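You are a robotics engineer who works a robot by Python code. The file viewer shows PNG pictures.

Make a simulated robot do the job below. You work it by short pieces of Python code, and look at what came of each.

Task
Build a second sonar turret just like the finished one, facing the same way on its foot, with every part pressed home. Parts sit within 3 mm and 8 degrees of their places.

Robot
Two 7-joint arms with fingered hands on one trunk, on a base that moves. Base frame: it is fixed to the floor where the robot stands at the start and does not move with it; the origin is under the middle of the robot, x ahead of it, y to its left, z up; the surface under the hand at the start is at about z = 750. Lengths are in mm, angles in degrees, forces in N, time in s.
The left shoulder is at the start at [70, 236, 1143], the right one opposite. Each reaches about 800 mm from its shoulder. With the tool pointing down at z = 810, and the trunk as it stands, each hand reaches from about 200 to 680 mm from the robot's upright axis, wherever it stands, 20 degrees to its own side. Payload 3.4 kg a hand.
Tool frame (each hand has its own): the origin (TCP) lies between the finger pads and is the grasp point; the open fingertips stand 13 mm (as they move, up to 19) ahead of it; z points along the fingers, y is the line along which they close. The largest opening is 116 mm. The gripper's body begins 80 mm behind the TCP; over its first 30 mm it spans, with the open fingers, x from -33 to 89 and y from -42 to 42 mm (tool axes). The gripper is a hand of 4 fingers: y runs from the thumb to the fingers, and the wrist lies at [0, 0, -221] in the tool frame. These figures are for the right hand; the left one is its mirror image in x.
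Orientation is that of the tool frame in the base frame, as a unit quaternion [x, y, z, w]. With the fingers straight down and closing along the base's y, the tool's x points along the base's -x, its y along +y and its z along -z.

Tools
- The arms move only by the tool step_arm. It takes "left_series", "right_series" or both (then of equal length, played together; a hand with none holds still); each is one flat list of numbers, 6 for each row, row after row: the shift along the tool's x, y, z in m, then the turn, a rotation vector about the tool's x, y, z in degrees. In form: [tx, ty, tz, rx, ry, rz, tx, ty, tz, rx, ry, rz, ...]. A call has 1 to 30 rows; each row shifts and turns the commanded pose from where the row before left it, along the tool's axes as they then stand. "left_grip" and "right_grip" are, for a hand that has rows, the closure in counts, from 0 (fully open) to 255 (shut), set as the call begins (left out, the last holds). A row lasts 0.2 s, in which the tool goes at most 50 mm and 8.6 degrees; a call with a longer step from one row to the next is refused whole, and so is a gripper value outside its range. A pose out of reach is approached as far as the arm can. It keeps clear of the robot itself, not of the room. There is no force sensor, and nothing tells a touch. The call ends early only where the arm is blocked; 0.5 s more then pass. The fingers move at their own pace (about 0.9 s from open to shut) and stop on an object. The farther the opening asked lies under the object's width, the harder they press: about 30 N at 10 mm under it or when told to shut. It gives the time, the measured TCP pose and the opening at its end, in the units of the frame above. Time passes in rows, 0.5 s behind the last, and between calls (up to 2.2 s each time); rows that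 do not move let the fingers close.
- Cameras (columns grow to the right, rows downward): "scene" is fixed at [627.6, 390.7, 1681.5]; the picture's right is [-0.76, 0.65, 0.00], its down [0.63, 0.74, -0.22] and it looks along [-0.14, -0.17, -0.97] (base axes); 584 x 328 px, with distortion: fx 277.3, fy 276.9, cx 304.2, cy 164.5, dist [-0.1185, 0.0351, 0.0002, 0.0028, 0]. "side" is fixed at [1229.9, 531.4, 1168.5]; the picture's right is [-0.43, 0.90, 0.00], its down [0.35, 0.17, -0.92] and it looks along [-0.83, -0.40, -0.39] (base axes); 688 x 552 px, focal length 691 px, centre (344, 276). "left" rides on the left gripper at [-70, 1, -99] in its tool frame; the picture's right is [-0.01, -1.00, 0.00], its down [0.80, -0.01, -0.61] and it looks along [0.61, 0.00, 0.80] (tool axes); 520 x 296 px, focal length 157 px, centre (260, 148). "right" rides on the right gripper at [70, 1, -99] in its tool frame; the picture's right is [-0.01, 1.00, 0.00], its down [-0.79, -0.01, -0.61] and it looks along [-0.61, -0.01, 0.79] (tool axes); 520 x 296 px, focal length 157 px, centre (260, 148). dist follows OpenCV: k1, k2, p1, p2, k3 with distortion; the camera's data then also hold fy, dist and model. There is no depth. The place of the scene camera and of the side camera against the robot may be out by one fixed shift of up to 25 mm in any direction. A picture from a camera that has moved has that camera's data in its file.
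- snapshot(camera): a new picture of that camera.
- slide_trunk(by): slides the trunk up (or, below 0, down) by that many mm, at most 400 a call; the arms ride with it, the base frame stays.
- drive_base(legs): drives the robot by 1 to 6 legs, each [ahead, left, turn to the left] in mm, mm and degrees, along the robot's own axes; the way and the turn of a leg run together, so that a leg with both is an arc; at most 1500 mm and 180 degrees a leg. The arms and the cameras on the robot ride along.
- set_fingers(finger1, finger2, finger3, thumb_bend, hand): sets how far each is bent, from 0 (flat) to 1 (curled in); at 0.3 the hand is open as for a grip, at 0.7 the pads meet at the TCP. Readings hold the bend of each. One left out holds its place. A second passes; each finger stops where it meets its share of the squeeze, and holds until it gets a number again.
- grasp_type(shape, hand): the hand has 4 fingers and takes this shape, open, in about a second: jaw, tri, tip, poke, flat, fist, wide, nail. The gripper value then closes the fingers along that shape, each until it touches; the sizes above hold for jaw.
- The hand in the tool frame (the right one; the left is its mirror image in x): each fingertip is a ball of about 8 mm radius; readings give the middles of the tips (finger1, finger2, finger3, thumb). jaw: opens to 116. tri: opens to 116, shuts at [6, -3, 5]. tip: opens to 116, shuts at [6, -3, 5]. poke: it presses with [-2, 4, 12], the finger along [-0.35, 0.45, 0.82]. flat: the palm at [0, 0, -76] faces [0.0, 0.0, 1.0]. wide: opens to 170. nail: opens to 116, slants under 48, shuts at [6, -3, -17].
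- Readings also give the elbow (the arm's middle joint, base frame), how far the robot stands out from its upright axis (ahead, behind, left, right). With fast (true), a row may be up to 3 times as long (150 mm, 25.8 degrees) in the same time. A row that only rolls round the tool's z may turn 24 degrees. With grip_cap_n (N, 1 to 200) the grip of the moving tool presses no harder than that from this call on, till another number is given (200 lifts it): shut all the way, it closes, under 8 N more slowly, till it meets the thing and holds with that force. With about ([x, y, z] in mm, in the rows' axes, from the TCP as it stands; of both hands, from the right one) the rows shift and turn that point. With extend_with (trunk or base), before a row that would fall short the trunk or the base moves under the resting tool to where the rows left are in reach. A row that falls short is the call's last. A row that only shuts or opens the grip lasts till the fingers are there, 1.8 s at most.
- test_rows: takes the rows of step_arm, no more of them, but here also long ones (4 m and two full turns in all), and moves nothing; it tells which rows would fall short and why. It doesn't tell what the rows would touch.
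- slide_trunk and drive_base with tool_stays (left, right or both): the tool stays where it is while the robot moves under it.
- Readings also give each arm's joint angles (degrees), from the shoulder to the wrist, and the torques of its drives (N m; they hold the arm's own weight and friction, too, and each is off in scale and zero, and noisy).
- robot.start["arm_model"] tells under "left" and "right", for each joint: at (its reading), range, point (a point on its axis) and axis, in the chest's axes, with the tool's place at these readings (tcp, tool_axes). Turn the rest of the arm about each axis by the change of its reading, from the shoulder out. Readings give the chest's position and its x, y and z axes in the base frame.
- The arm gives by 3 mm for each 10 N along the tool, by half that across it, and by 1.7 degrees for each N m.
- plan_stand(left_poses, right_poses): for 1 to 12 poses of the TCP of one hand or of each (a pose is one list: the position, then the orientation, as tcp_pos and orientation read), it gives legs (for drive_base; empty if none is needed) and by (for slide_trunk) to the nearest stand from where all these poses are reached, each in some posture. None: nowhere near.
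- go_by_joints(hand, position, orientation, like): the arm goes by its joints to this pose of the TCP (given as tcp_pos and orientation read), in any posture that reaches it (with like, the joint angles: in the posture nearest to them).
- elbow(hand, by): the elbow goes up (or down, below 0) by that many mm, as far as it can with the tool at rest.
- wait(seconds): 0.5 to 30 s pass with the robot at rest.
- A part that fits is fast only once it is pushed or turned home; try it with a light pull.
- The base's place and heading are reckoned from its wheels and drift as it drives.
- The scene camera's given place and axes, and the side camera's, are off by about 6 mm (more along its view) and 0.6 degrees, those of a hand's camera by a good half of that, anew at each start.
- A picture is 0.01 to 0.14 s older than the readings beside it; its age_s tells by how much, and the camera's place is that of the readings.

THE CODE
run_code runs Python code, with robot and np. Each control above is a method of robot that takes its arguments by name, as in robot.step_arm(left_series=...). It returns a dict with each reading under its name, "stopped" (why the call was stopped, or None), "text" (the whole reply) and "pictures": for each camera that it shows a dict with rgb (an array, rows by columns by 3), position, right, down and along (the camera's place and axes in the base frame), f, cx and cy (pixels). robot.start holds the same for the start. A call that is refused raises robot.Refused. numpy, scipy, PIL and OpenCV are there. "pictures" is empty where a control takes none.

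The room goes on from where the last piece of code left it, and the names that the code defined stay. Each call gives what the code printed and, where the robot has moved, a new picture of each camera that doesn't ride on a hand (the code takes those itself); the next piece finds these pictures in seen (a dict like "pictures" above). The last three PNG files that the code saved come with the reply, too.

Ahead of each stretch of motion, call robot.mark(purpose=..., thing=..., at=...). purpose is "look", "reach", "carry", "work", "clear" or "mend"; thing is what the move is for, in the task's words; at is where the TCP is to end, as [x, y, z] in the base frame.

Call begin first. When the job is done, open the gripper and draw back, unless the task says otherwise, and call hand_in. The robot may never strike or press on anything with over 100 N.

Request:
begin()

```text
The code runs in /workdir/runs/start0.
time: 0.0
left_tcp_pos: [320.3, 311.3, 1051.5]
left_orientation: [0.0, 1.0, -0.001, 0.0]
left_opening: 116.1
left_shape: jaw
left_bend: [0.3, 0.3, 0.3, 0.3]
left_fingertips: [[-18.3, 65.6, 4.5], [18.8, 65.4, 4.1], [18.9, -65.9, 4.5], [-18.4, -65.9, 5.2]]
left_joint angles: [57.8, 81.9, -27.9, 131.7, -72.3, 115.0, -38.7]
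left_joint torques: [4.84, 4.32, 4.13, -1.03, 0.01, -0.03, -0.06]
left_elbow: [124.3, 502.6, 1135.2]
right_tcp_pos: [511.1, -16.0, 1088.8]
right_orientation: [-0.001, 1.0, 0.001, 0.0]
right_opening: 115.7
right_shape: jaw
right_bend: [0.3, 0.3, 0.3, 0.3]
right_fingertips: [[18.9, 65.7, 5.2], [-18.6, 66.2, 5.0], [-18.9, -65.5, 5.2], [19.6, -65.5, 5.3]]
right_joint angles: [123.2, 7.5, -109.7, 65.6, -54.4, 91.7, 142.7]
right_joint torques: [12.5, 0.75, 4.54, -3.74, 0.04, 0.12, -0.02]
right_elbow: [304.3, -244.6, 1287.0]
trunk travel left (down, up): [-650.0, 290.0]
robot x, y, heading: [-2.6, 0.9, 0.0]
stands out: [560.0, 263.0, 576.0, 318.0]
chest position: [2.1, 1.6, 1141.9]
chest axes: [[1.0, 0.0, -0.0024], [0.0, 1.0, -0.0013], [0.0024, 0.0013, 1.0]]
at 0 s; pictures: scene, side
```

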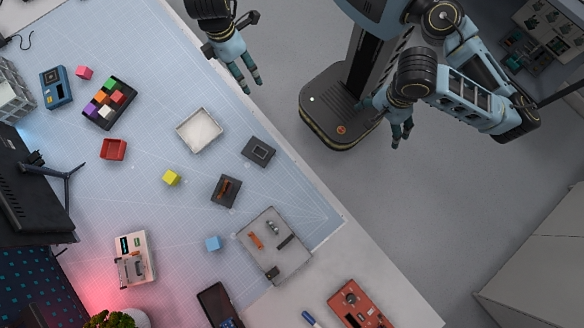

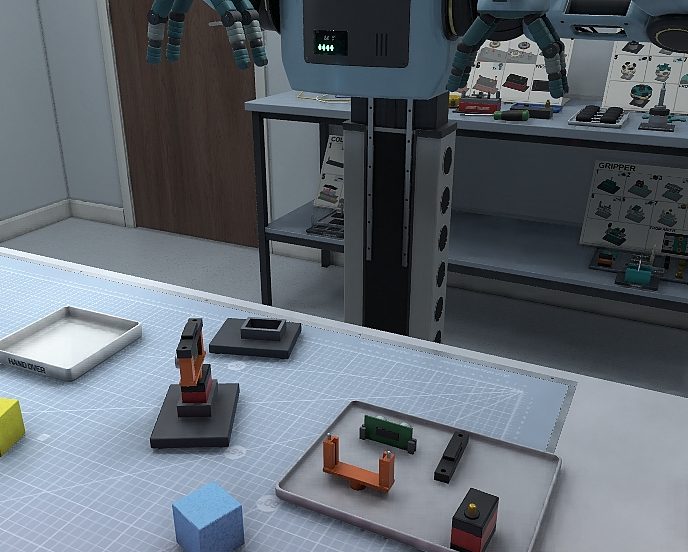

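```python
from PIL import Image
import cv2, json
print(robot.start.keys())
P=robot.start['pictures']
for k,v in P.items(): print(k,{a:(b if a!='rgb' else b.shape) for a,b in v.items()})
def crop(img,box,s,name):
    im=Image.fromarray(img).crop(box); im=im.resize((int(im.width*s),int(im.height*s)),Image.LANCZOS); im.save(name)
crop(P['side']['rgb'],(130,290,590,552),3,'a.png')
crop(P['scene']['rgb'],(160,90,340,300),5,'b.png')
l=robot.snapshot(camera='left'); r=robot.snapshot(camera='right')
print(l.keys(), l['text'])
im=np.vstack([l['pictures']['left']['rgb'],r['pictures']['right']['rgb']])
crop(im,(0,0,520,592),2,'c.png')
print(robot.start['arm_model'])
```

```text
dict_keys(['stopped', 'text', 'time', 'left_tcp_pos', 'left_orientation', 'left_opening', 'left_shape', 'left_bend', 'left_fingertips', 'left_joint angles', 'left_joint torques', 'left_elbow', 'right_tcp_pos', 'right_orientation', 'right_opening', 'right_shape', 'right_bend', 'right_fingertips', 'right_joint angles', 'right_joint torques', 'right_elbow', 'trunk travel left (down, up)', 'robot x, y, heading', 'stands out', 'chest position', 'chest axes', 'pictures', 'arm_model'])
scene {'position': array([ 627.6,  390.7, 1681.5]), 'right': array([-0.7601,  0.6498,  0.    ]), 'down': array([ 0.6335,  0.7411, -0.2224]), 'along': array([-0.1445, -0.169 , -0.975 ]), 'f': 277.3, 'cx': 304.2, 'cy': 164.5, 'fy': 276.9, 'dist': array([-0.1185,  0.0351,  0.0002,  0.0028,  0.    ]), 'model': 'radial', 'age_s': 0.046, 'rgb': (328, 584, 3)}
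right {'position': array([ 440.5,  -16.6, 1188.1]), 'right': array([7.5e-03, 1.0e+00, 4.0e-04]), 'down': array([ 0.7956, -0.0063,  0.6057]), 'along': array([ 0.6057, -0.0042, -0.7957]), 'f': 156.9, 'cx': 260.0, 'cy': 148.0, 'age_s': 0.032, 'rgb': (296, 520, 3)}
left {'position': array([ 391. ,  313. , 1151.6]), 'right': array([ 8.8e-03, -1.0e+00, -7.0e-04]), 'down': array([-0.7935, -0.0075,  0.6086]), 'along': array([-0.6085, -0.0048, -0.7935]), 'f': 156.9, 'cx': 260.0, 'cy': 148.0, 'age_s': 0.045, 'rgb': (296, 520, 3)}
side {'position': array([1229.9,  531.4, 1168.5]), 'right': array([-0.4307,  0.9025,  0.    ]), 'down': array([ 0.3486,  0.1663, -0.9224]), 'along': array([-0.8325, -0.3972, -0.3863]), 'f': 690.7, 'cx': 344.0, 'cy': 276.0, 'age_s': 0.03, 'rgb': (552, 688, 3)}
dict_keys(['stopped', 'text', 'taken', 'pictures']) taken
{'left': {'at': [57.82, 81.93, -27.93, 131.67, -72.27, 115.05, -38.69], 'range': [[-66.0, 170.0], [-23.0, 147.0], [-147.0, 147.0], [2.0, 144.0], [-164.0, 164.0], [-115.0, 115.0], [-172.0, 172.0]], 'point': [[67.2, 167.7, 0.5], [67.2, 234.6, 0.6], [77.0, 315.8, -5.4], [124.5, 503.5, -5.0], [198.3, 454.7, 44.2], [314.8, 308.6, 131.8], [315.0, 308.7, 76.8]], 'axis': [[0.0, -1.0, -0.0013], [0.5305, -0.0011, 0.8477], [-0.119, -0.9902, 0.0732], [0.4931, -0.1229, -0.8612], [-0.5647, 0.7079, -0.4243], [0.7805, 0.6251, 0.0041], [-0.0039, -0.0017, 1.0]], 'slides': [False, False, False, False, False, False, False], 'tcp': [315.7, 309.0, -89.7], 'tool_axes': [[-1.0, 0.0001, -0.0039], [0.0001, 1.0, 0.0017], [0.0039, 0.0017, -1.0]]}, 'right': {'at': [123.22, 7.54, -109.65, 65.55, -54.39, 91.66, 142.74], 'range': [[-66.0, 170.0], [-23.0, 147.0], [-147.0, 147.0], [2.0, 144.0], [-164.0, 164.0], [-115.0, 115.0], [-172.0, 172.0]], 'point': [[67.2, -170.7, 0.0],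 [67.2, -237.6, -0.1], [135.2, -248.4, 44.7], [302.0, -246.9, 142.9], [378.9, -184.1, 162.8], [503.8, -20.0, 169.6], [504.0, -19.9, 114.6]], 'axis': [[0.0, -1.0, -0.0013], [0.5498, 0.0011, -0.8353], [0.828, -0.1319, 0.5449], [-0.481, 0.3323, 0.8113], [0.605, 0.7956, 0.0328], [-0.7959, 0.6054, -0.002], [0.0039, 0.0017, -1.0]], 'slides': [False, False, False, False, False, False, False], 'tcp': [504.6, -19.6, -51.8], 'tool_axes': [[-1.0, 0.0, -0.0039], [0.0, 1.0, 0.0017], [0.0039, 0.0017, -1.0]]}}
at 0 s; pictures: a.png, b.png, c.png
```

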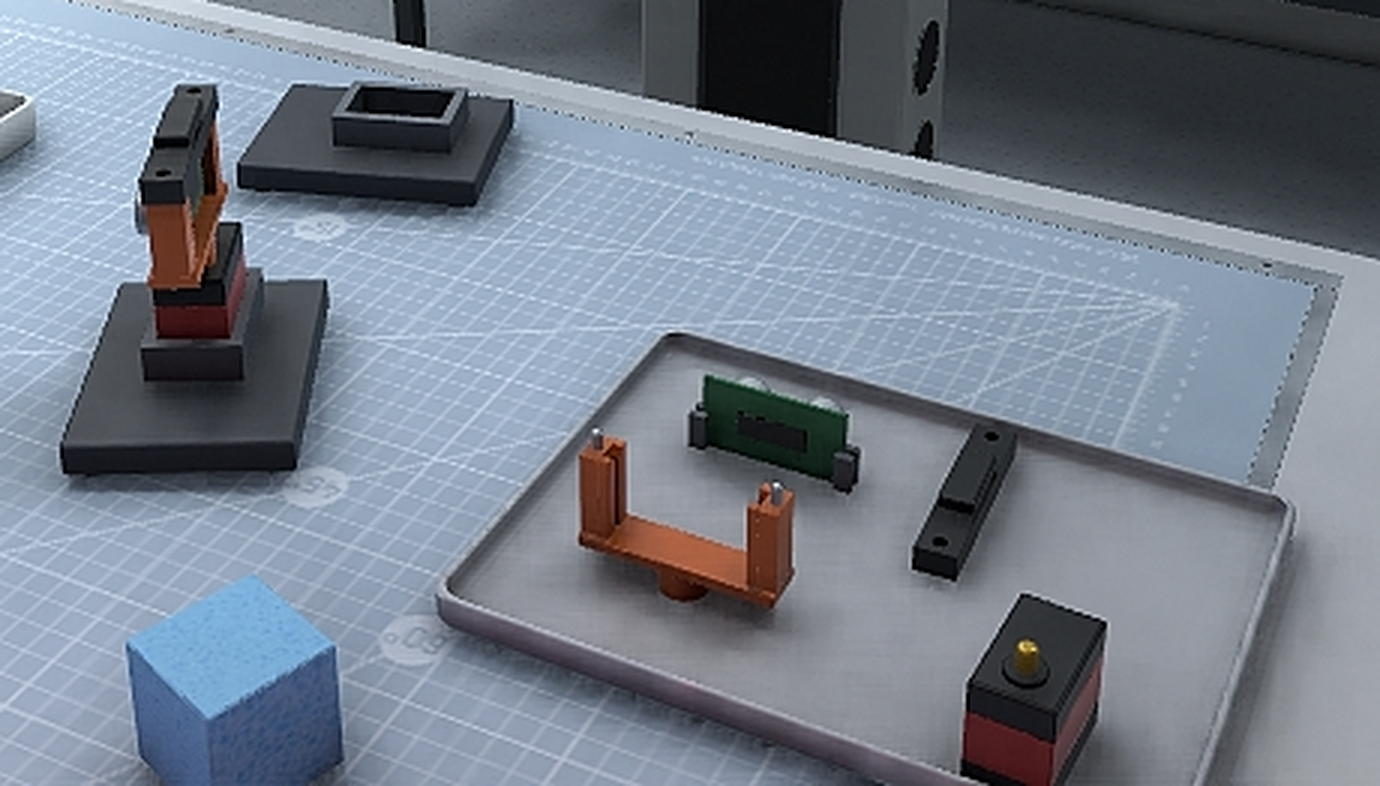

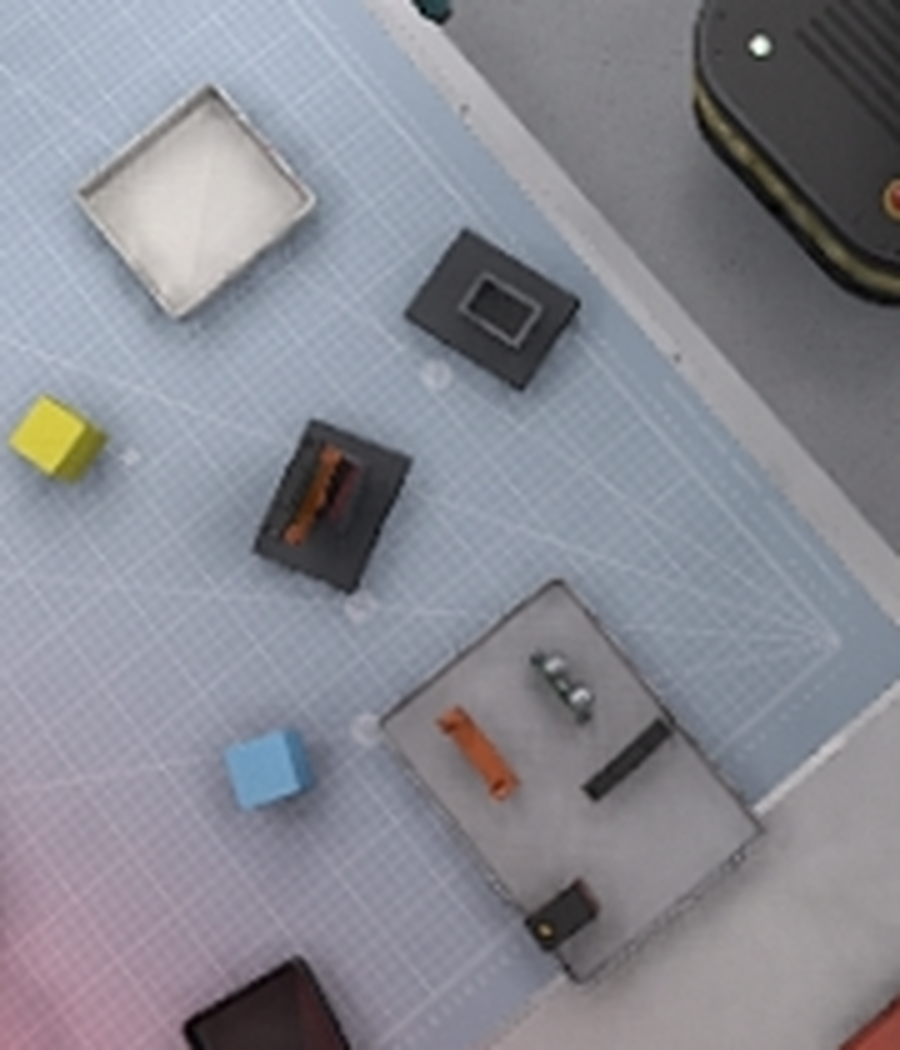

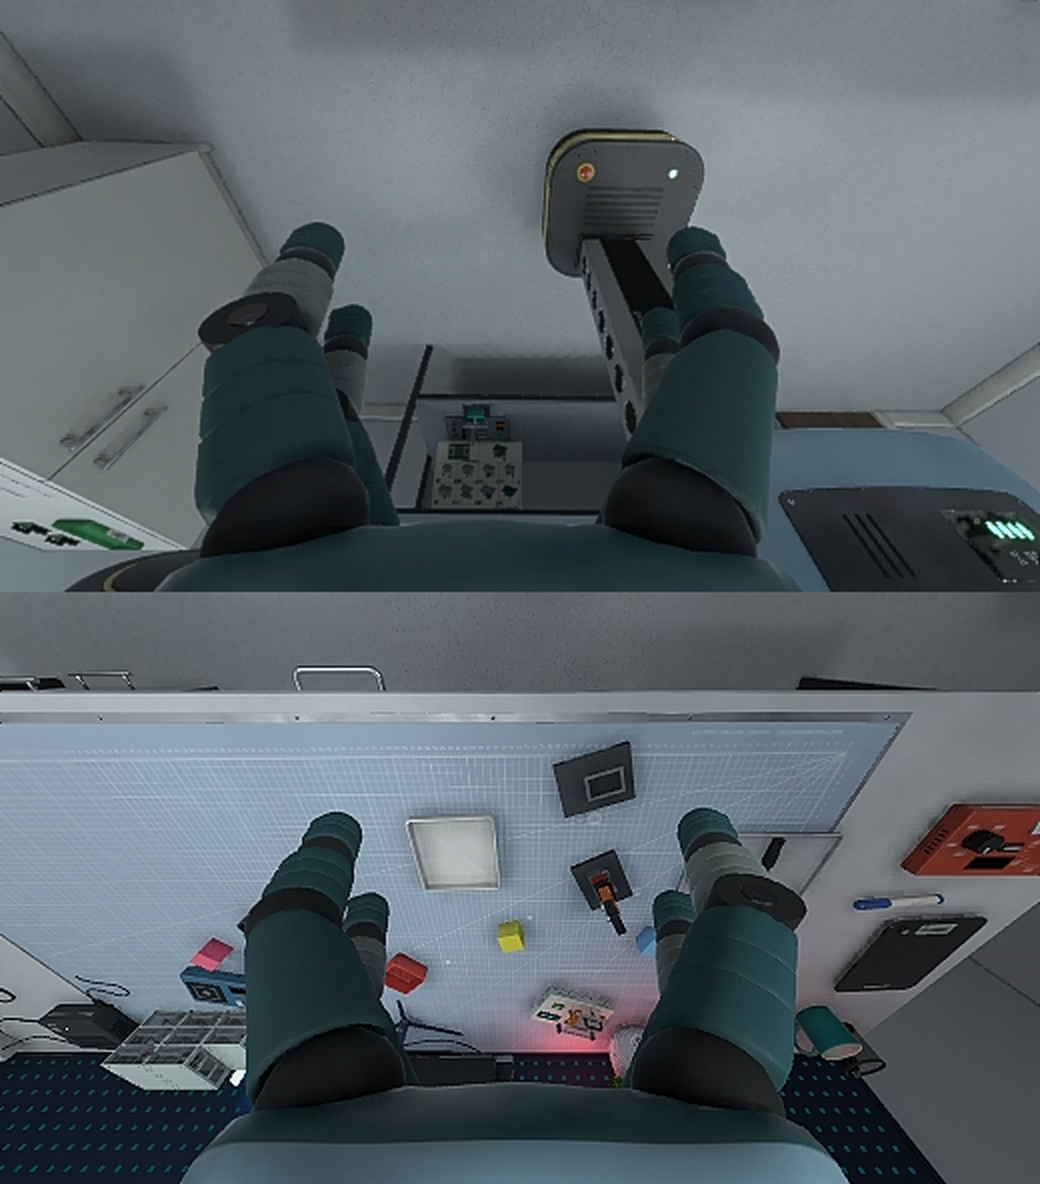

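```python
def snap(c,n=1):
    ps=[robot.snapshot(camera=c)['pictures'][c] for _ in range(n)]
    p=dict(ps[-1]); p['rgb']=np.clip(np.mean([q['rgb'].astype(float) for q in ps],0)+.5,0,255).astype(np.uint8); return p
S0=snap('side',8); C0=snap('scene',8); R0=snap('right',8)
def cropg(p,box,s,name,gam=1.0,grid=None):
    img=p['rgb'] if isinstance(p,dict) else p
    img=(255*(img/255.)**gam).astype(np.uint8)
    x0,y0,x1,y1=box
    im=cv2.resize(img[y0:y1,x0:x1],None,fx=s,fy=s,interpolation=cv2.INTER_CUBIC)
    if grid:
        for x in range((x0//grid+1)*grid,x1,grid):
            X=int((x-x0+.5)*s); cv2.line(im,(X,0),(X,8),(255,255,0),1); cv2.putText(im,str(x),(X-12,20),0,.4,(255,255,0),1)
        for y in range((y0//grid+1)*grid,y1,grid):
            Y=int((y-y0+.5)*s); cv2.line(im,(0,Y),(8,Y),(255,255,0),1); cv2.putText(im,str(y),(10,Y+4),0,.4,(255,255,0),1)
    if name: Image.fromarray(im).save(name)
    return im
cropg(S0,(140,305,310,455),7,'a.png',.7,10)
cropg(S0,(310,400,510,552),6,'b.png',.7,10)
cropg(R0,(260,65,340,185),8,'c.png',.7,10)
```

```text
at 0 s; pictures: a.png, b.png, c.png
```

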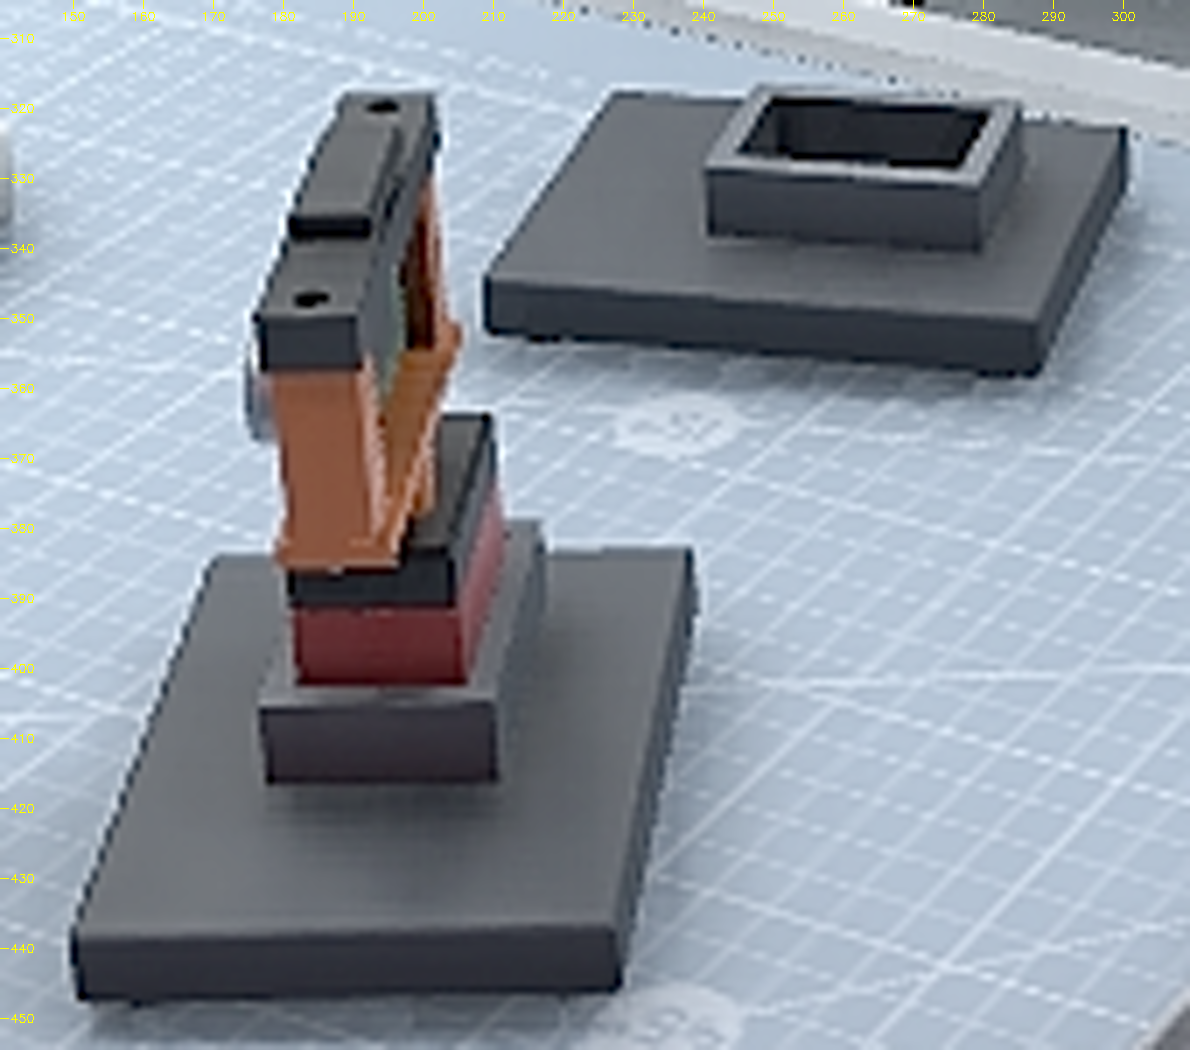

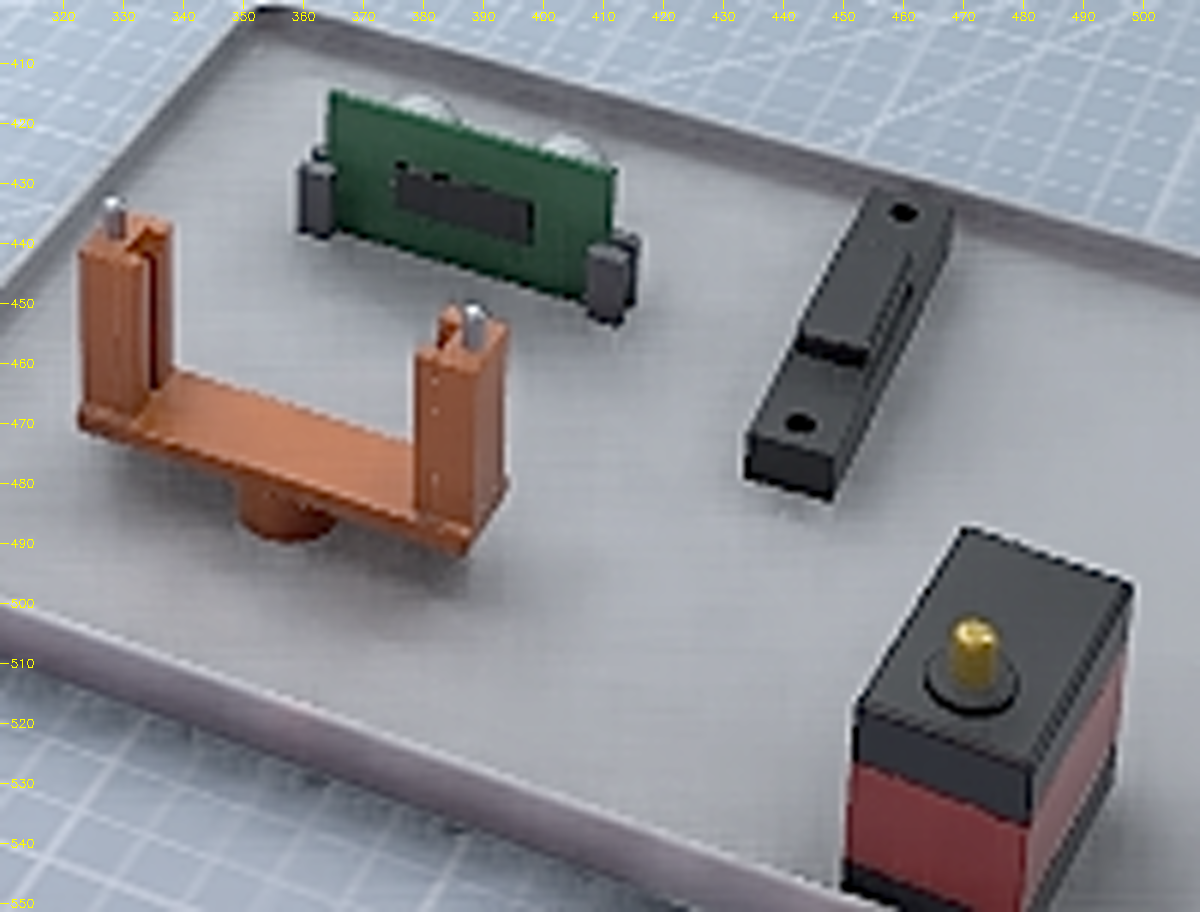

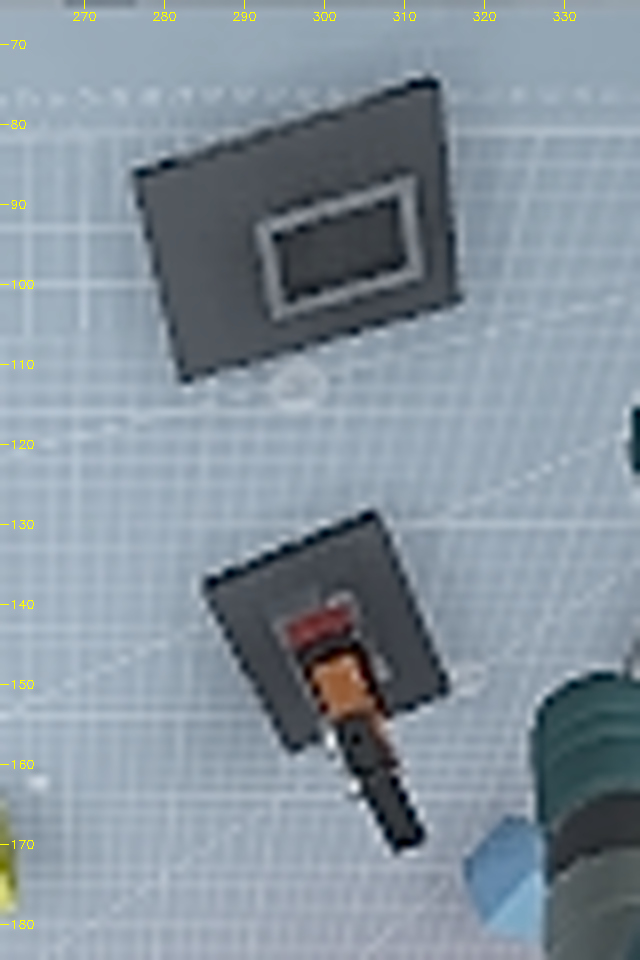

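```python
from scipy.spatial.transform import Rotation as Rot
from scipy.optimize import least_squares
np.set_printoptions(precision=2,suppress=True,linewidth=160)
def camR(p): 
    M=np.array([p['right'],p['down'],p['along']],float); u,s,vt=np.linalg.svd(M); return u@vt
def proj(p,X):
    X=np.atleast_2d(np.array(X,float)); c=(X-p['position'])@camR(p).T
    x=c[:,0]/c[:,2]; y=c[:,1]/c[:,2]
    if 'dist' in p:
        k1,k2,p1,p2,k3=p['dist']; r2=x*x+y*y; k=1+k1*r2+k2*r2**2+k3*r2**3
        x,y=x*k+2*p1*x*y+p2*(r2+2*x*x), y*k+p1*(r2+2*y*y)+2*p2*x*y
    return np.stack([p['f']*x+p['cx'],p.get('fy',p['f'])*y+p['cy']],1)
def ray(p,uv):
    x=(uv[0]-p['cx'])/p['f']; y=(uv[1]-p['cy'])/p.get('fy',p['f'])
    if 'dist' in p:
        x,y=cv2.undistortPoints(np.array([[[x,y]]],float),np.eye(3),np.array(p['dist']))[0,0]
    d=camR(p).T@np.array([x,y,1.]); return d/np.linalg.norm(d)
def onz(p,uv,z):
    d=ray(p,uv); return p['position']+d*(z-p['position'][2])/d[2]
def tri(obs):
    A=np.zeros((3,3)); b=np.zeros(3)
    for p,uv in obs:
        d=ray(p,uv); M=np.eye(3)-np.outer(d,d); A+=M; b+=M@p['position']
    X=np.linalg.solve(A,b); return X,[ (proj(p,X)[0]-uv) for p,uv in obs]
cropg(C0,(205,130,285,215),12,'a.png',.7,10)
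cropg(C0,(230,200,320,292),11,'b.png',.7,10)
cropg(S0,(0,230,688,552),2,'c.png',.8,20)
```

```text
at 0 s; pictures: a.png, b.png, c.png
```

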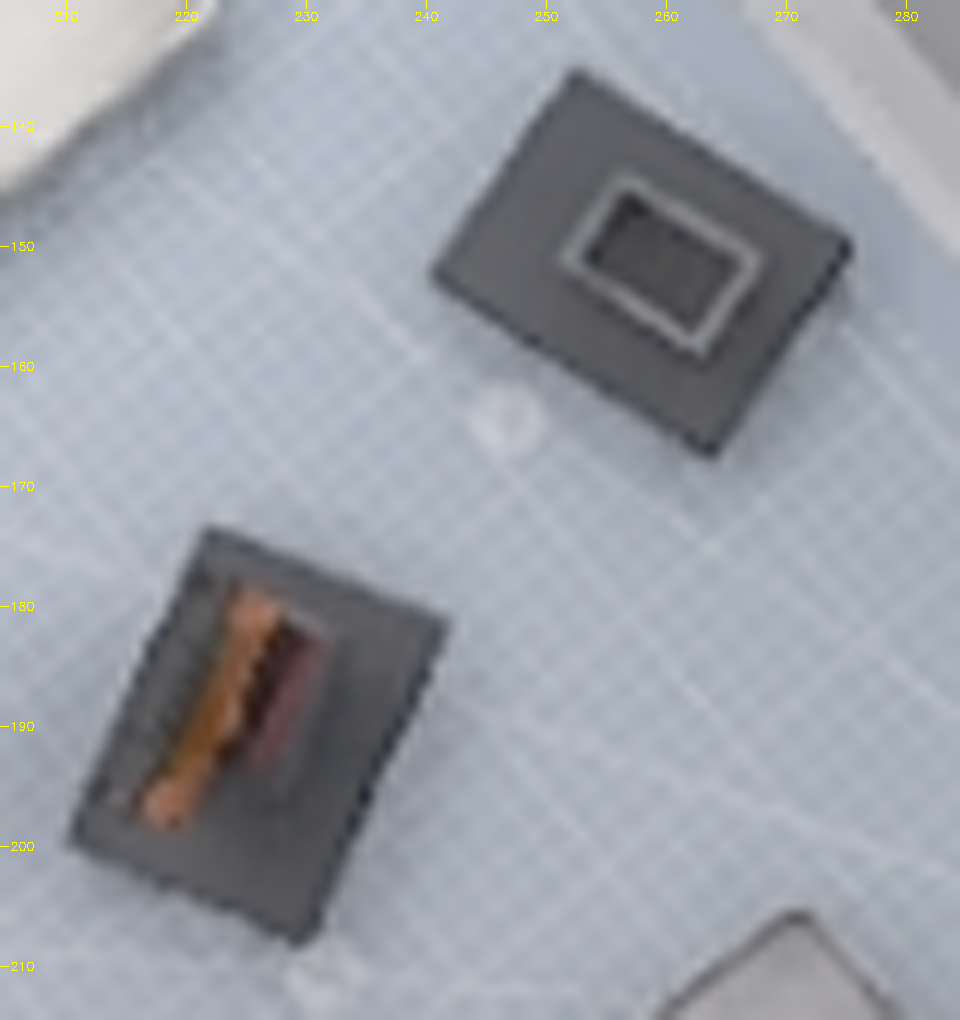

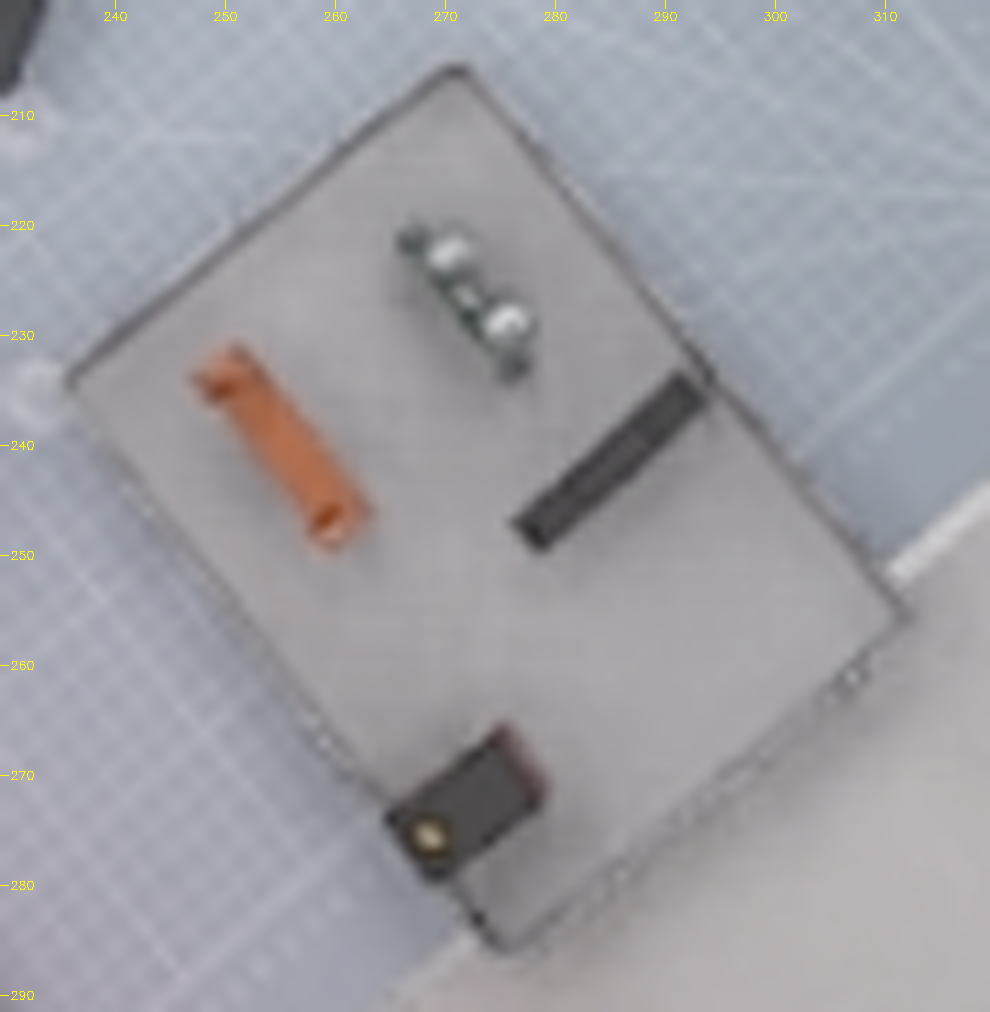

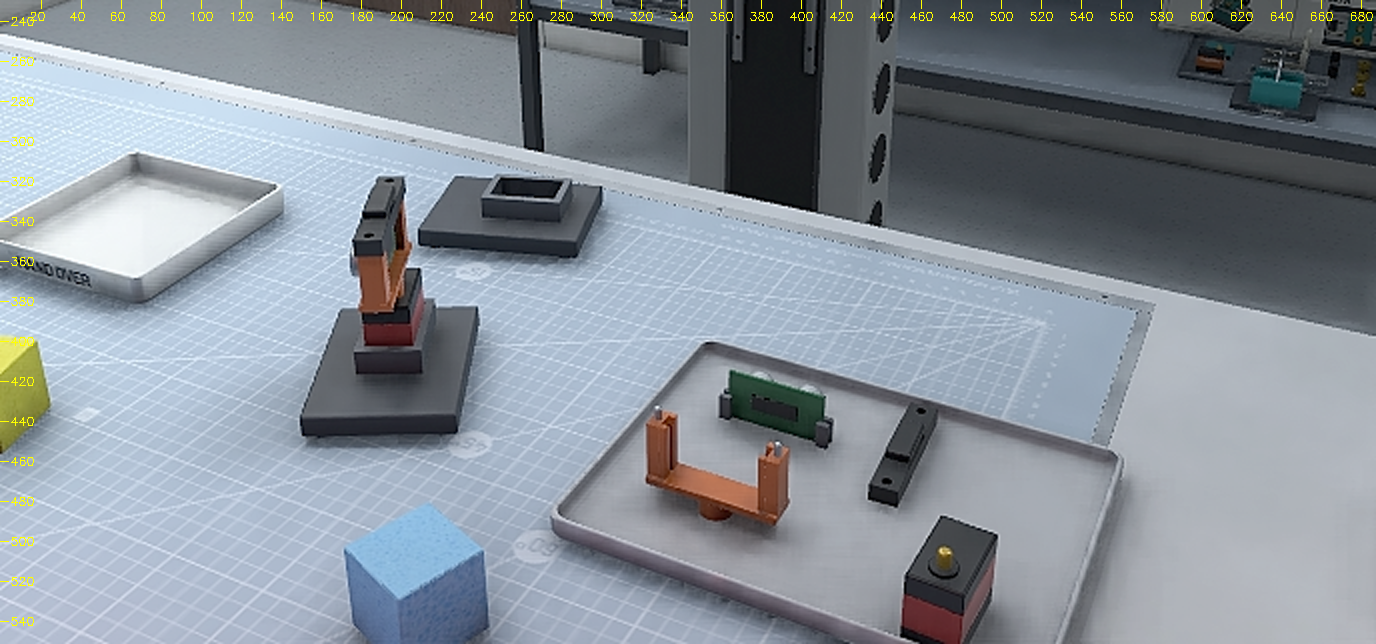

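```python
def U(box,s,pts): return [np.array([box[0]+x/s,box[1]+y/s]) for x,y in pts]
sN=U((140,305),7,[(614,92),(1127,127),(1040,322),(484,277)]); sR=U((140,305),7,[(212,557),(693,548),(620,925),(73,932)])
cN=U((205,130),12,[(578,66),(853,243),(712,460),(430,273)]); cR=U((205,130),12,[(208,524),(450,620),(308,948),(68,838)])
rN=U((260,65),8,[(132,174),(438,76),(462,298),(181,382)]); rR=U((260,65),8,[(202,582),(378,510),(450,690),(290,755)])
for s,c,r in zip(sN+sR,cN+cR,rN+rR):
    print('SC',*tri([(S0,s),(C0,c)])); print('   z760',onz(S0,s,760),onz(C0,c,760),onz(R0,r,760))
sb=lambda *p:U((310,400),6,p); cb=lambda *p:U((230,200),11,p)
for n,s,c in [('shaft',(975,630),(429,835)),('servo fl',(965,527),(497,730)),('servo nl',(857,706),(385,818)),('servo nr',(1030,765),(435,884)),('servo fr',(1133,585),(541,797)),('capn',(800,424),(540,522)),('capf',(904,212),(680,402)),('pinR',(473,312),(335,532))]:
    print(n,*tri([(S0,sb(s)[0]),(C0,cb(c)[0])]))
```

```text
SC [559.01  39.35 766.65] [array([-1.59, -0.41]), array([0.56, 0.26])]
   z760 [548.03  33.83 760.  ] [559.42  34.72 760.  ] [563.23  26.28 760.  ]
SC [531.88 133.89 767.44] [array([-1.94, -0.42]), array([0.66, 0.35])]
   z760 [518.9 129.4 760. ] [532.04 129.32 760.  ] [533.95 121.3  760.  ]
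SC [602.52 156.44 766.93] [array([-1.59, -0.34]), array([0.51, 0.27])]
   z760 [591.6  152.14 760.  ] [603.08 152.81 760.  ] [606.29 144.43 760.  ]
SC [630.    60.75 766.91] [array([-1.74, -0.44]), array([0.58, 0.26])]
   z760 [619.69  55.28 760.  ] [631.   56.2 760. ] [637.17  48.37 760.  ]
SC [723.66  77.   766.65] [array([-1.52, -0.38]), array([0.47, 0.19])]
   z760 [715.2   71.52 760.  ] [725.21  73.14 760.  ] [724.95  63.94 760.  ]
SC [687.8  143.19 765.75] [array([-1.1 , -0.25]), array([0.33, 0.16])]
   z760 [679.98 139.05 760.  ] [688.73 140.48 760.  ] [691.67 129.91 760.  ]
SC [774.9  189.3  765.48] [array([-0.8 , -0.17]), array([0.22, 0.1 ])]
   z760 [768.62 185.52 760.  ] [776.15 187.37 760.  ] [782.16 177.04 760.  ]
SC [808.6  121.38 765.24] [array([-1.05, -0.25]), array([0.29, 0.11])]
   z760 [803.   117.26 760.  ] [810.19 118.9  760.  ] [819.31 112.32 760.  ]
shaft [804.89 435.65 798.91] [array([-3.67, -0.56]), array([0.72, 0.58])]
servo fl [773.8  426.27 788.69] [array([-3.39, -0.5 ]), array([0.7 , 0.55])]
servo nl [813.6  423.94 788.87] [array([-2.75, -0.44]), array([0.55, 0.42])]
servo nr [814.33 446.87 788.84] [array([-2.88, -0.44]), array([0.55, 0.45])]
servo fr [775.96 449.14 788.95] [array([-4.53, -0.65]), array([0.9 , 0.75])]
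capn [730.4  389.97 762.57] [array([-3.25, -0.5 ]), array([0.74, 0.54])]
capf [676.61 389.97 766.21] [array([-2.98, -0.41]), array([0.72, 0.54])]
pinR [772.49 353.91 799.93] [array([-2.02, -0.33]), array([0.47, 0.31])]
at 0 s; pictures: none, as the robot has not moved
```

```python
L0=snap('left',4)
cropg(C0,(270,40,420,170),6,'a.png',.6,10)
cropg(L0,(240,40,380,160),6,'b.png',.6,10)
cropg(R0,(0,0,520,120),2.6,'c.png',.6,20)
def Rpsi(psi):
    # tool down, camera (tool -x of left hand) towards azimuth psi
    a=np.radians(psi); x=-np.array([np.cos(a),np.sin(a),0]); z=np.array([0,0,-1.]); y=np.cross(z,x)
    return np.stack([x,y,z],1)
def pose(p,psi): return list(map(float,p))+list(map(float,Rot.from_matrix(Rpsi(psi)).as_quat()))
print(pose([0,0,0],0))
for ps in [[(795,428,775,180),(795,428,860,180),(580,98,790,106),(580,90,900,106),(770,320,780,96),(680,310,770,96),(700,382,765,180)],
           [(795,428,775,0),(795,428,860,0),(580,98,790,-74),(580,90,900,-74),(770,320,780,-84),(680,310,770,-84),(700,382,765,0)]]:
    r=robot.plan_stand(left_poses=[pose(p[:3],p[3]) for p in ps]); print(r)
print(onz(R0,(260,49),750), onz(R0,(170,38),700),onz(R0,(170,38),650))
```

```text
[0.0, 0.0, 0.0, -0.0, 1.0, 0.0, 0.0]
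{'stopped': None, 'text': 'legs: [[300.0, 75.0, 0.0]]\nby: 0.0', 'legs': [[300.0, 75.0, 0.0]], 'by': 0.0, 'pictures': {}}
{'stopped': None, 'text': 'legs: [[300.0, 75.0, 0.0]]\nby: 0.0', 'legs': [[300.0, 75.0, 0.0]], 'by': 0.0, 'pictures': {}}
[479.06 -16.7  750.  ] [ 457.92 -245.91  700.  ] [ 459.71 -269.4   650.  ]
at 0 s; pictures: scene, side, a.png, b.png, c.png
```

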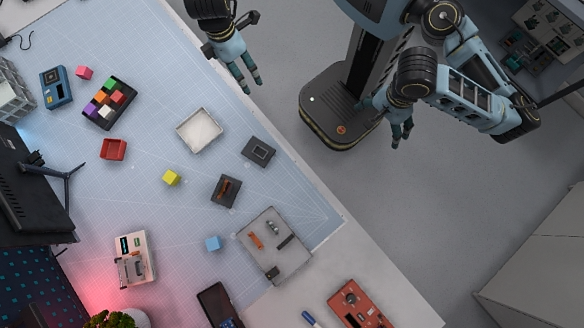

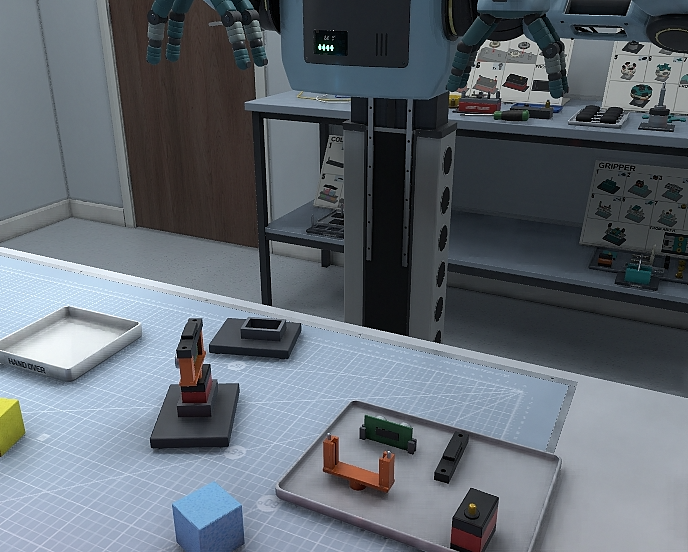

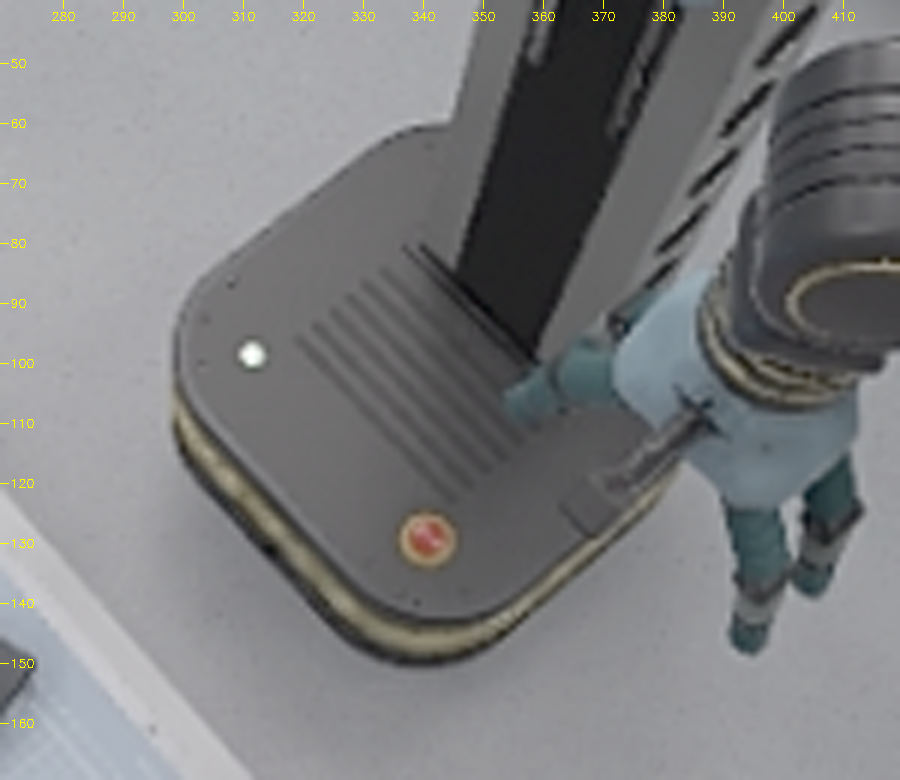

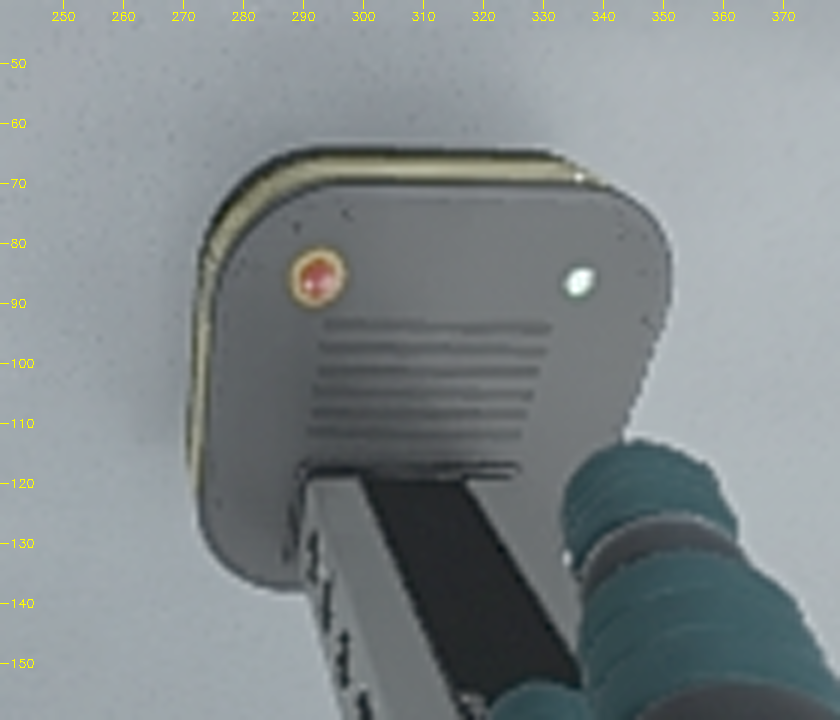

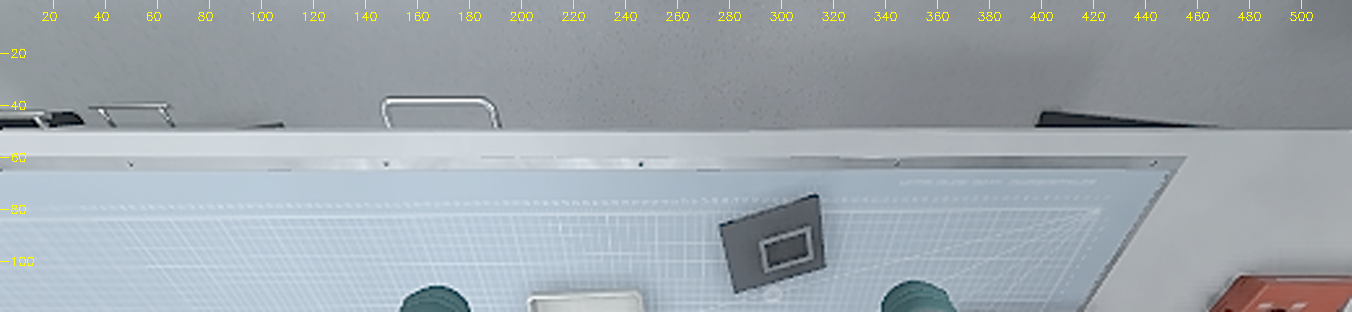

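```python
for a,b in [((428,539),(317,277)),((252,355),(580,281))]:
    print(tri([(C0,U((270,40),6,[a])[0]),(L0,U((240,40),6,[b])[0])]))
for z in (0,50,130,200): print(z,onz(L0,U((240,40),6,[(430,148)])[0],z),onz(L0,U((240,40),6,[(430,184)])[0],z),onz(L0,U((240,40),6,[(212,400)])[0],z),onz(R0,(400,43),z))
AM=robot.start['arm_model']['left']
def fk(q,AM=AM):
    pts=np.array(AM['point'],float); ax=np.array(AM['axis'],float); R=np.eye(3); t=np.zeros(3); J=[]
    for i in range(7):
        a=ax[i]/np.linalg.norm(ax[i]); J.append((R@pts[i]+t,R@a))
        Ri=Rot.from_rotvec(a*np.radians(q[i]-AM['at'][i])).as_matrix()
        t=R@(pts[i]-Ri@pts[i])+t; R=R@Ri
    return R@np.array(AM['tcp'])+t, R@np.array(AM['tool_axes']).T, J
lo,hi=np.array(AM['range']).T
def ik(p,Rm,chest,q0):
    def f(q):
        a,b,J=fk(q); return np.r_[a+chest-p,200*Rot.from_matrix(b@Rm.T).as_rotvec(),0.01*(q-q0),0.3*np.maximum(0,q-hi+12),0.3*np.maximum(0,lo+12-q)]
    s=least_squares(f,np.clip(q0,lo+.1,hi-.1),bounds=(lo,hi)); return s.x,np.linalg.norm(s.fun[:6])
for base in [(230,0),(250,30),(280,50)]:
    print(base); q=np.array([70,40,-70,70,-60,90,60.])
    for p in [(795,428,775,180),(795,428,860,180),(580,98,790,106),(580,90,900,106),(770,320,780,96),(680,310,770,96),(700,382,765,180)]:
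        q,e=ik(np.array(p[:3]),Rpsi(p[3]),np.array([base[0]+4,base[1],1142]),q); print(p,q,round(e,1),fk(q)[2][3][0]+[base[0]+4,base[1],1142])
```

```text
(array([129.61, 124.51, 234.16]), [array([0.07, 0.19]), array([0.18, 0.08])])
(array([ 129.55, -123.11,  233.33]), [array([ 0.08, -0.2 ]), array([-0.06, -0.21])])
0 [201.1  -27.36   0.  ] [165.11 -34.9    0.  ] [-90.26 191.6    0.  ] [519.62 866.31   0.  ]
50 [209.34 -12.58  50.  ] [174.91 -19.8   50.  ] [-69.37 196.87  50.  ] [516.29 829.16  50.  ]
130 [222.53  11.06 130.  ] [190.61   4.37 130.  ] [-35.93 205.3  130.  ] [510.97 769.71 130.  ]
200 [234.08  31.75 200.  ] [204.34  25.52 200.  ] [ -6.68 212.68 200.  ] [506.3  717.69 200.  ]
(230, 0)
(795, 428, 775, 180) [ 71.77  45.94 -86.55  48.25 -92.95  74.5   92.32] 0.0 [ 502.11  411.27 1079.02]
(795, 428, 860, 180) [ 80.17  51.39 -85.17  57.35 -93.53  84.43  95.88] 0.0 [ 491.87  430.5  1112.75]
(580, 98, 790, 106) [  71.85   40.39  -97.23  120.5  -111.64   81.03   98.7 ] 0.0 [ 515.73  390.24 1069.29]
(580, 90, 900, 106) [ 82.25  40.36 -86.82 125.84 -95.72  91.89 101.22] 0.0 [ 526.36  389.91 1114.34]
(770, 320, 780, 96) [ 73.2   48.68 -90.17  73.48 -97.04  74.73  31.75] 0.0 [ 494.83  421.12 1084.83]
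(680, 310, 770, 96) [  70.16   63.7   -92.54  100.19 -102.56   71.8    44.69] 0.0 [ 439.08  467.13 1092.22]
(700, 382, 765, 180) [ 68.02  66.   -89.44  88.75 -98.72  70.47 114.2 ] 0.0 [ 428.91  472.83 1092.05]
(250, 30)
(795, 428, 775, 180) [ 69.3   51.34 -84.12  63.01 -96.77  75.1  101.89] 0.0 [ 503.09  460.41 1077.81]
(795, 428, 860, 180) [ 77.21  55.79 -81.72  70.34 -95.85  85.52 104.26] 0.0 [ 495.05  474.86 1108.11]
(580, 98, 790, 106) [  69.22   34.86  -95.92  121.1  -113.77   83.91  104.4 ] 0.0 [ 545.44  397.62 1055.19]
(580, 90, 900, 106) [ 79.28  33.89 -84.67 126.28 -97.44  94.61 107.68] 0.0 [ 560.52  393.43 1100.81]
(770, 320, 780, 96) [  71.46   50.02  -88.65   81.91 -100.03   75.74   39.  ] 0.0 [ 509.03  455.8  1081.1 ]
(680, 310, 770, 96) [  67.95   63.37  -91.11  106.47 -105.71   73.12   51.54] 0.0 [ 458.54  496.28 1087.07]
(700, 382, 765, 180) [  65.3    67.41  -87.37   96.88 -102.08   71.31  121.24] 0.0 [ 441.41  506.15 1089.45]
(280, 50)
(795, 428, 775, 180) [ 66.02  57.28 -81.74  76.55 -99.72  75.49 109.57] 0.0 [ 509.95  499.42 1077.25]
(795, 428, 860, 180) [ 73.59  61.27 -78.43  83.03 -97.29  86.31 111.2 ] 0.0 [ 502.67  510.96 1104.69]
(580, 98, 790, 106) [  66.21   31.07  -95.44  123.87 -116.69   86.97  110.5 ] 0.0 [ 578.23  401.38 1040.41]
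(580, 90, 900, 106) [ 75.97  28.94 -82.95 129.04 -99.34  97.71 114.72] 0.0 [ 597.76  392.09 1085.41]
(770, 320, 780, 96) [  69.11   53.18  -87.18   91.75 -102.98   76.62   45.78] 0.0 [ 526.43  486.44 1077.99]
(680, 310, 770, 96) [  65.08   65.01  -89.89  114.11 -109.13   74.11   57.77] 0.0 [ 479.75  520.44 1083.64]
(700, 382, 765, 180) [  62.15   70.62  -85.83  105.82 -105.23   71.49  127.35] 0.0 [ 456.44  533.16 1090.02]
at 0 s; pictures: none, as the robot has not moved
```

```python
robot.mark(purpose="reach",thing="servo of the sonar turret",at=[548,311,1051])
r=robot.drive_base(legs=[[230,0,0]]); print(r['text'])
last=r
L1=snap('left',3); R1=snap('right',3)
cropg(np.vstack([L1['rgb'],R1['rgb']]),(0,0,520,592),2,'a.png',.8)
```

```text
time: 2.3
left_tcp_pos: [553.8, 311.6, 1051.2]
left_orientation: [0.002, 1.0, -0.002, -0.001]
left_opening: 116.1
left_shape: jaw
left_bend: [0.3, 0.3, 0.3, 0.3]
left_fingertips: [[-18.3, 65.6, 4.5], [18.8, 65.4, 4.1], [18.9, -65.9, 4.5], [-18.4, -65.9, 5.2]]
left_joint angles: [57.7, 81.9, -28.0, 131.6, -72.3, 115.0, -38.8]
left_joint torques: [5.29, 4.9, 4.41, -0.89, 0.1, -0.11, -0.03]
left_elbow: [359.8, 504.5, 1136.6]
right_tcp_pos: [742.3, -17.4, 1089.5]
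right_orientation: [0.002, 1.0, -0.001, -0.002]
right_opening: 115.7
right_shape: jaw
right_bend: [0.3, 0.3, 0.3, 0.3]
right_fingertips: [[18.9, 65.7, 5.2], [-18.6, 66.2, 5.0], [-18.9, -65.5, 5.2], [19.6, -65.5, 5.3]]
right_joint angles: [123.1, 7.4, -109.7, 65.3, -54.4, 91.8, 142.7]
right_joint torques: [13.17, 1.24, 4.71, -3.64, 0.07, 0.06, 0.02]
right_elbow: [533.8, -245.8, 1285.9]
trunk travel left (down, up): [-650.0, 290.0]
robot x, y, heading: [227.9, -1.5, 0.1]
stands out: [562.0, 263.0, 576.0, 317.0]
chest position: [235.1, 1.6, 1142.5]
chest axes: [[1.0, -0.003, -0.0034], [0.003, 1.0, -0.0013], [0.0034, 0.0013, 1.0]]
at 2 s; pictures: scene, side, a.png
```

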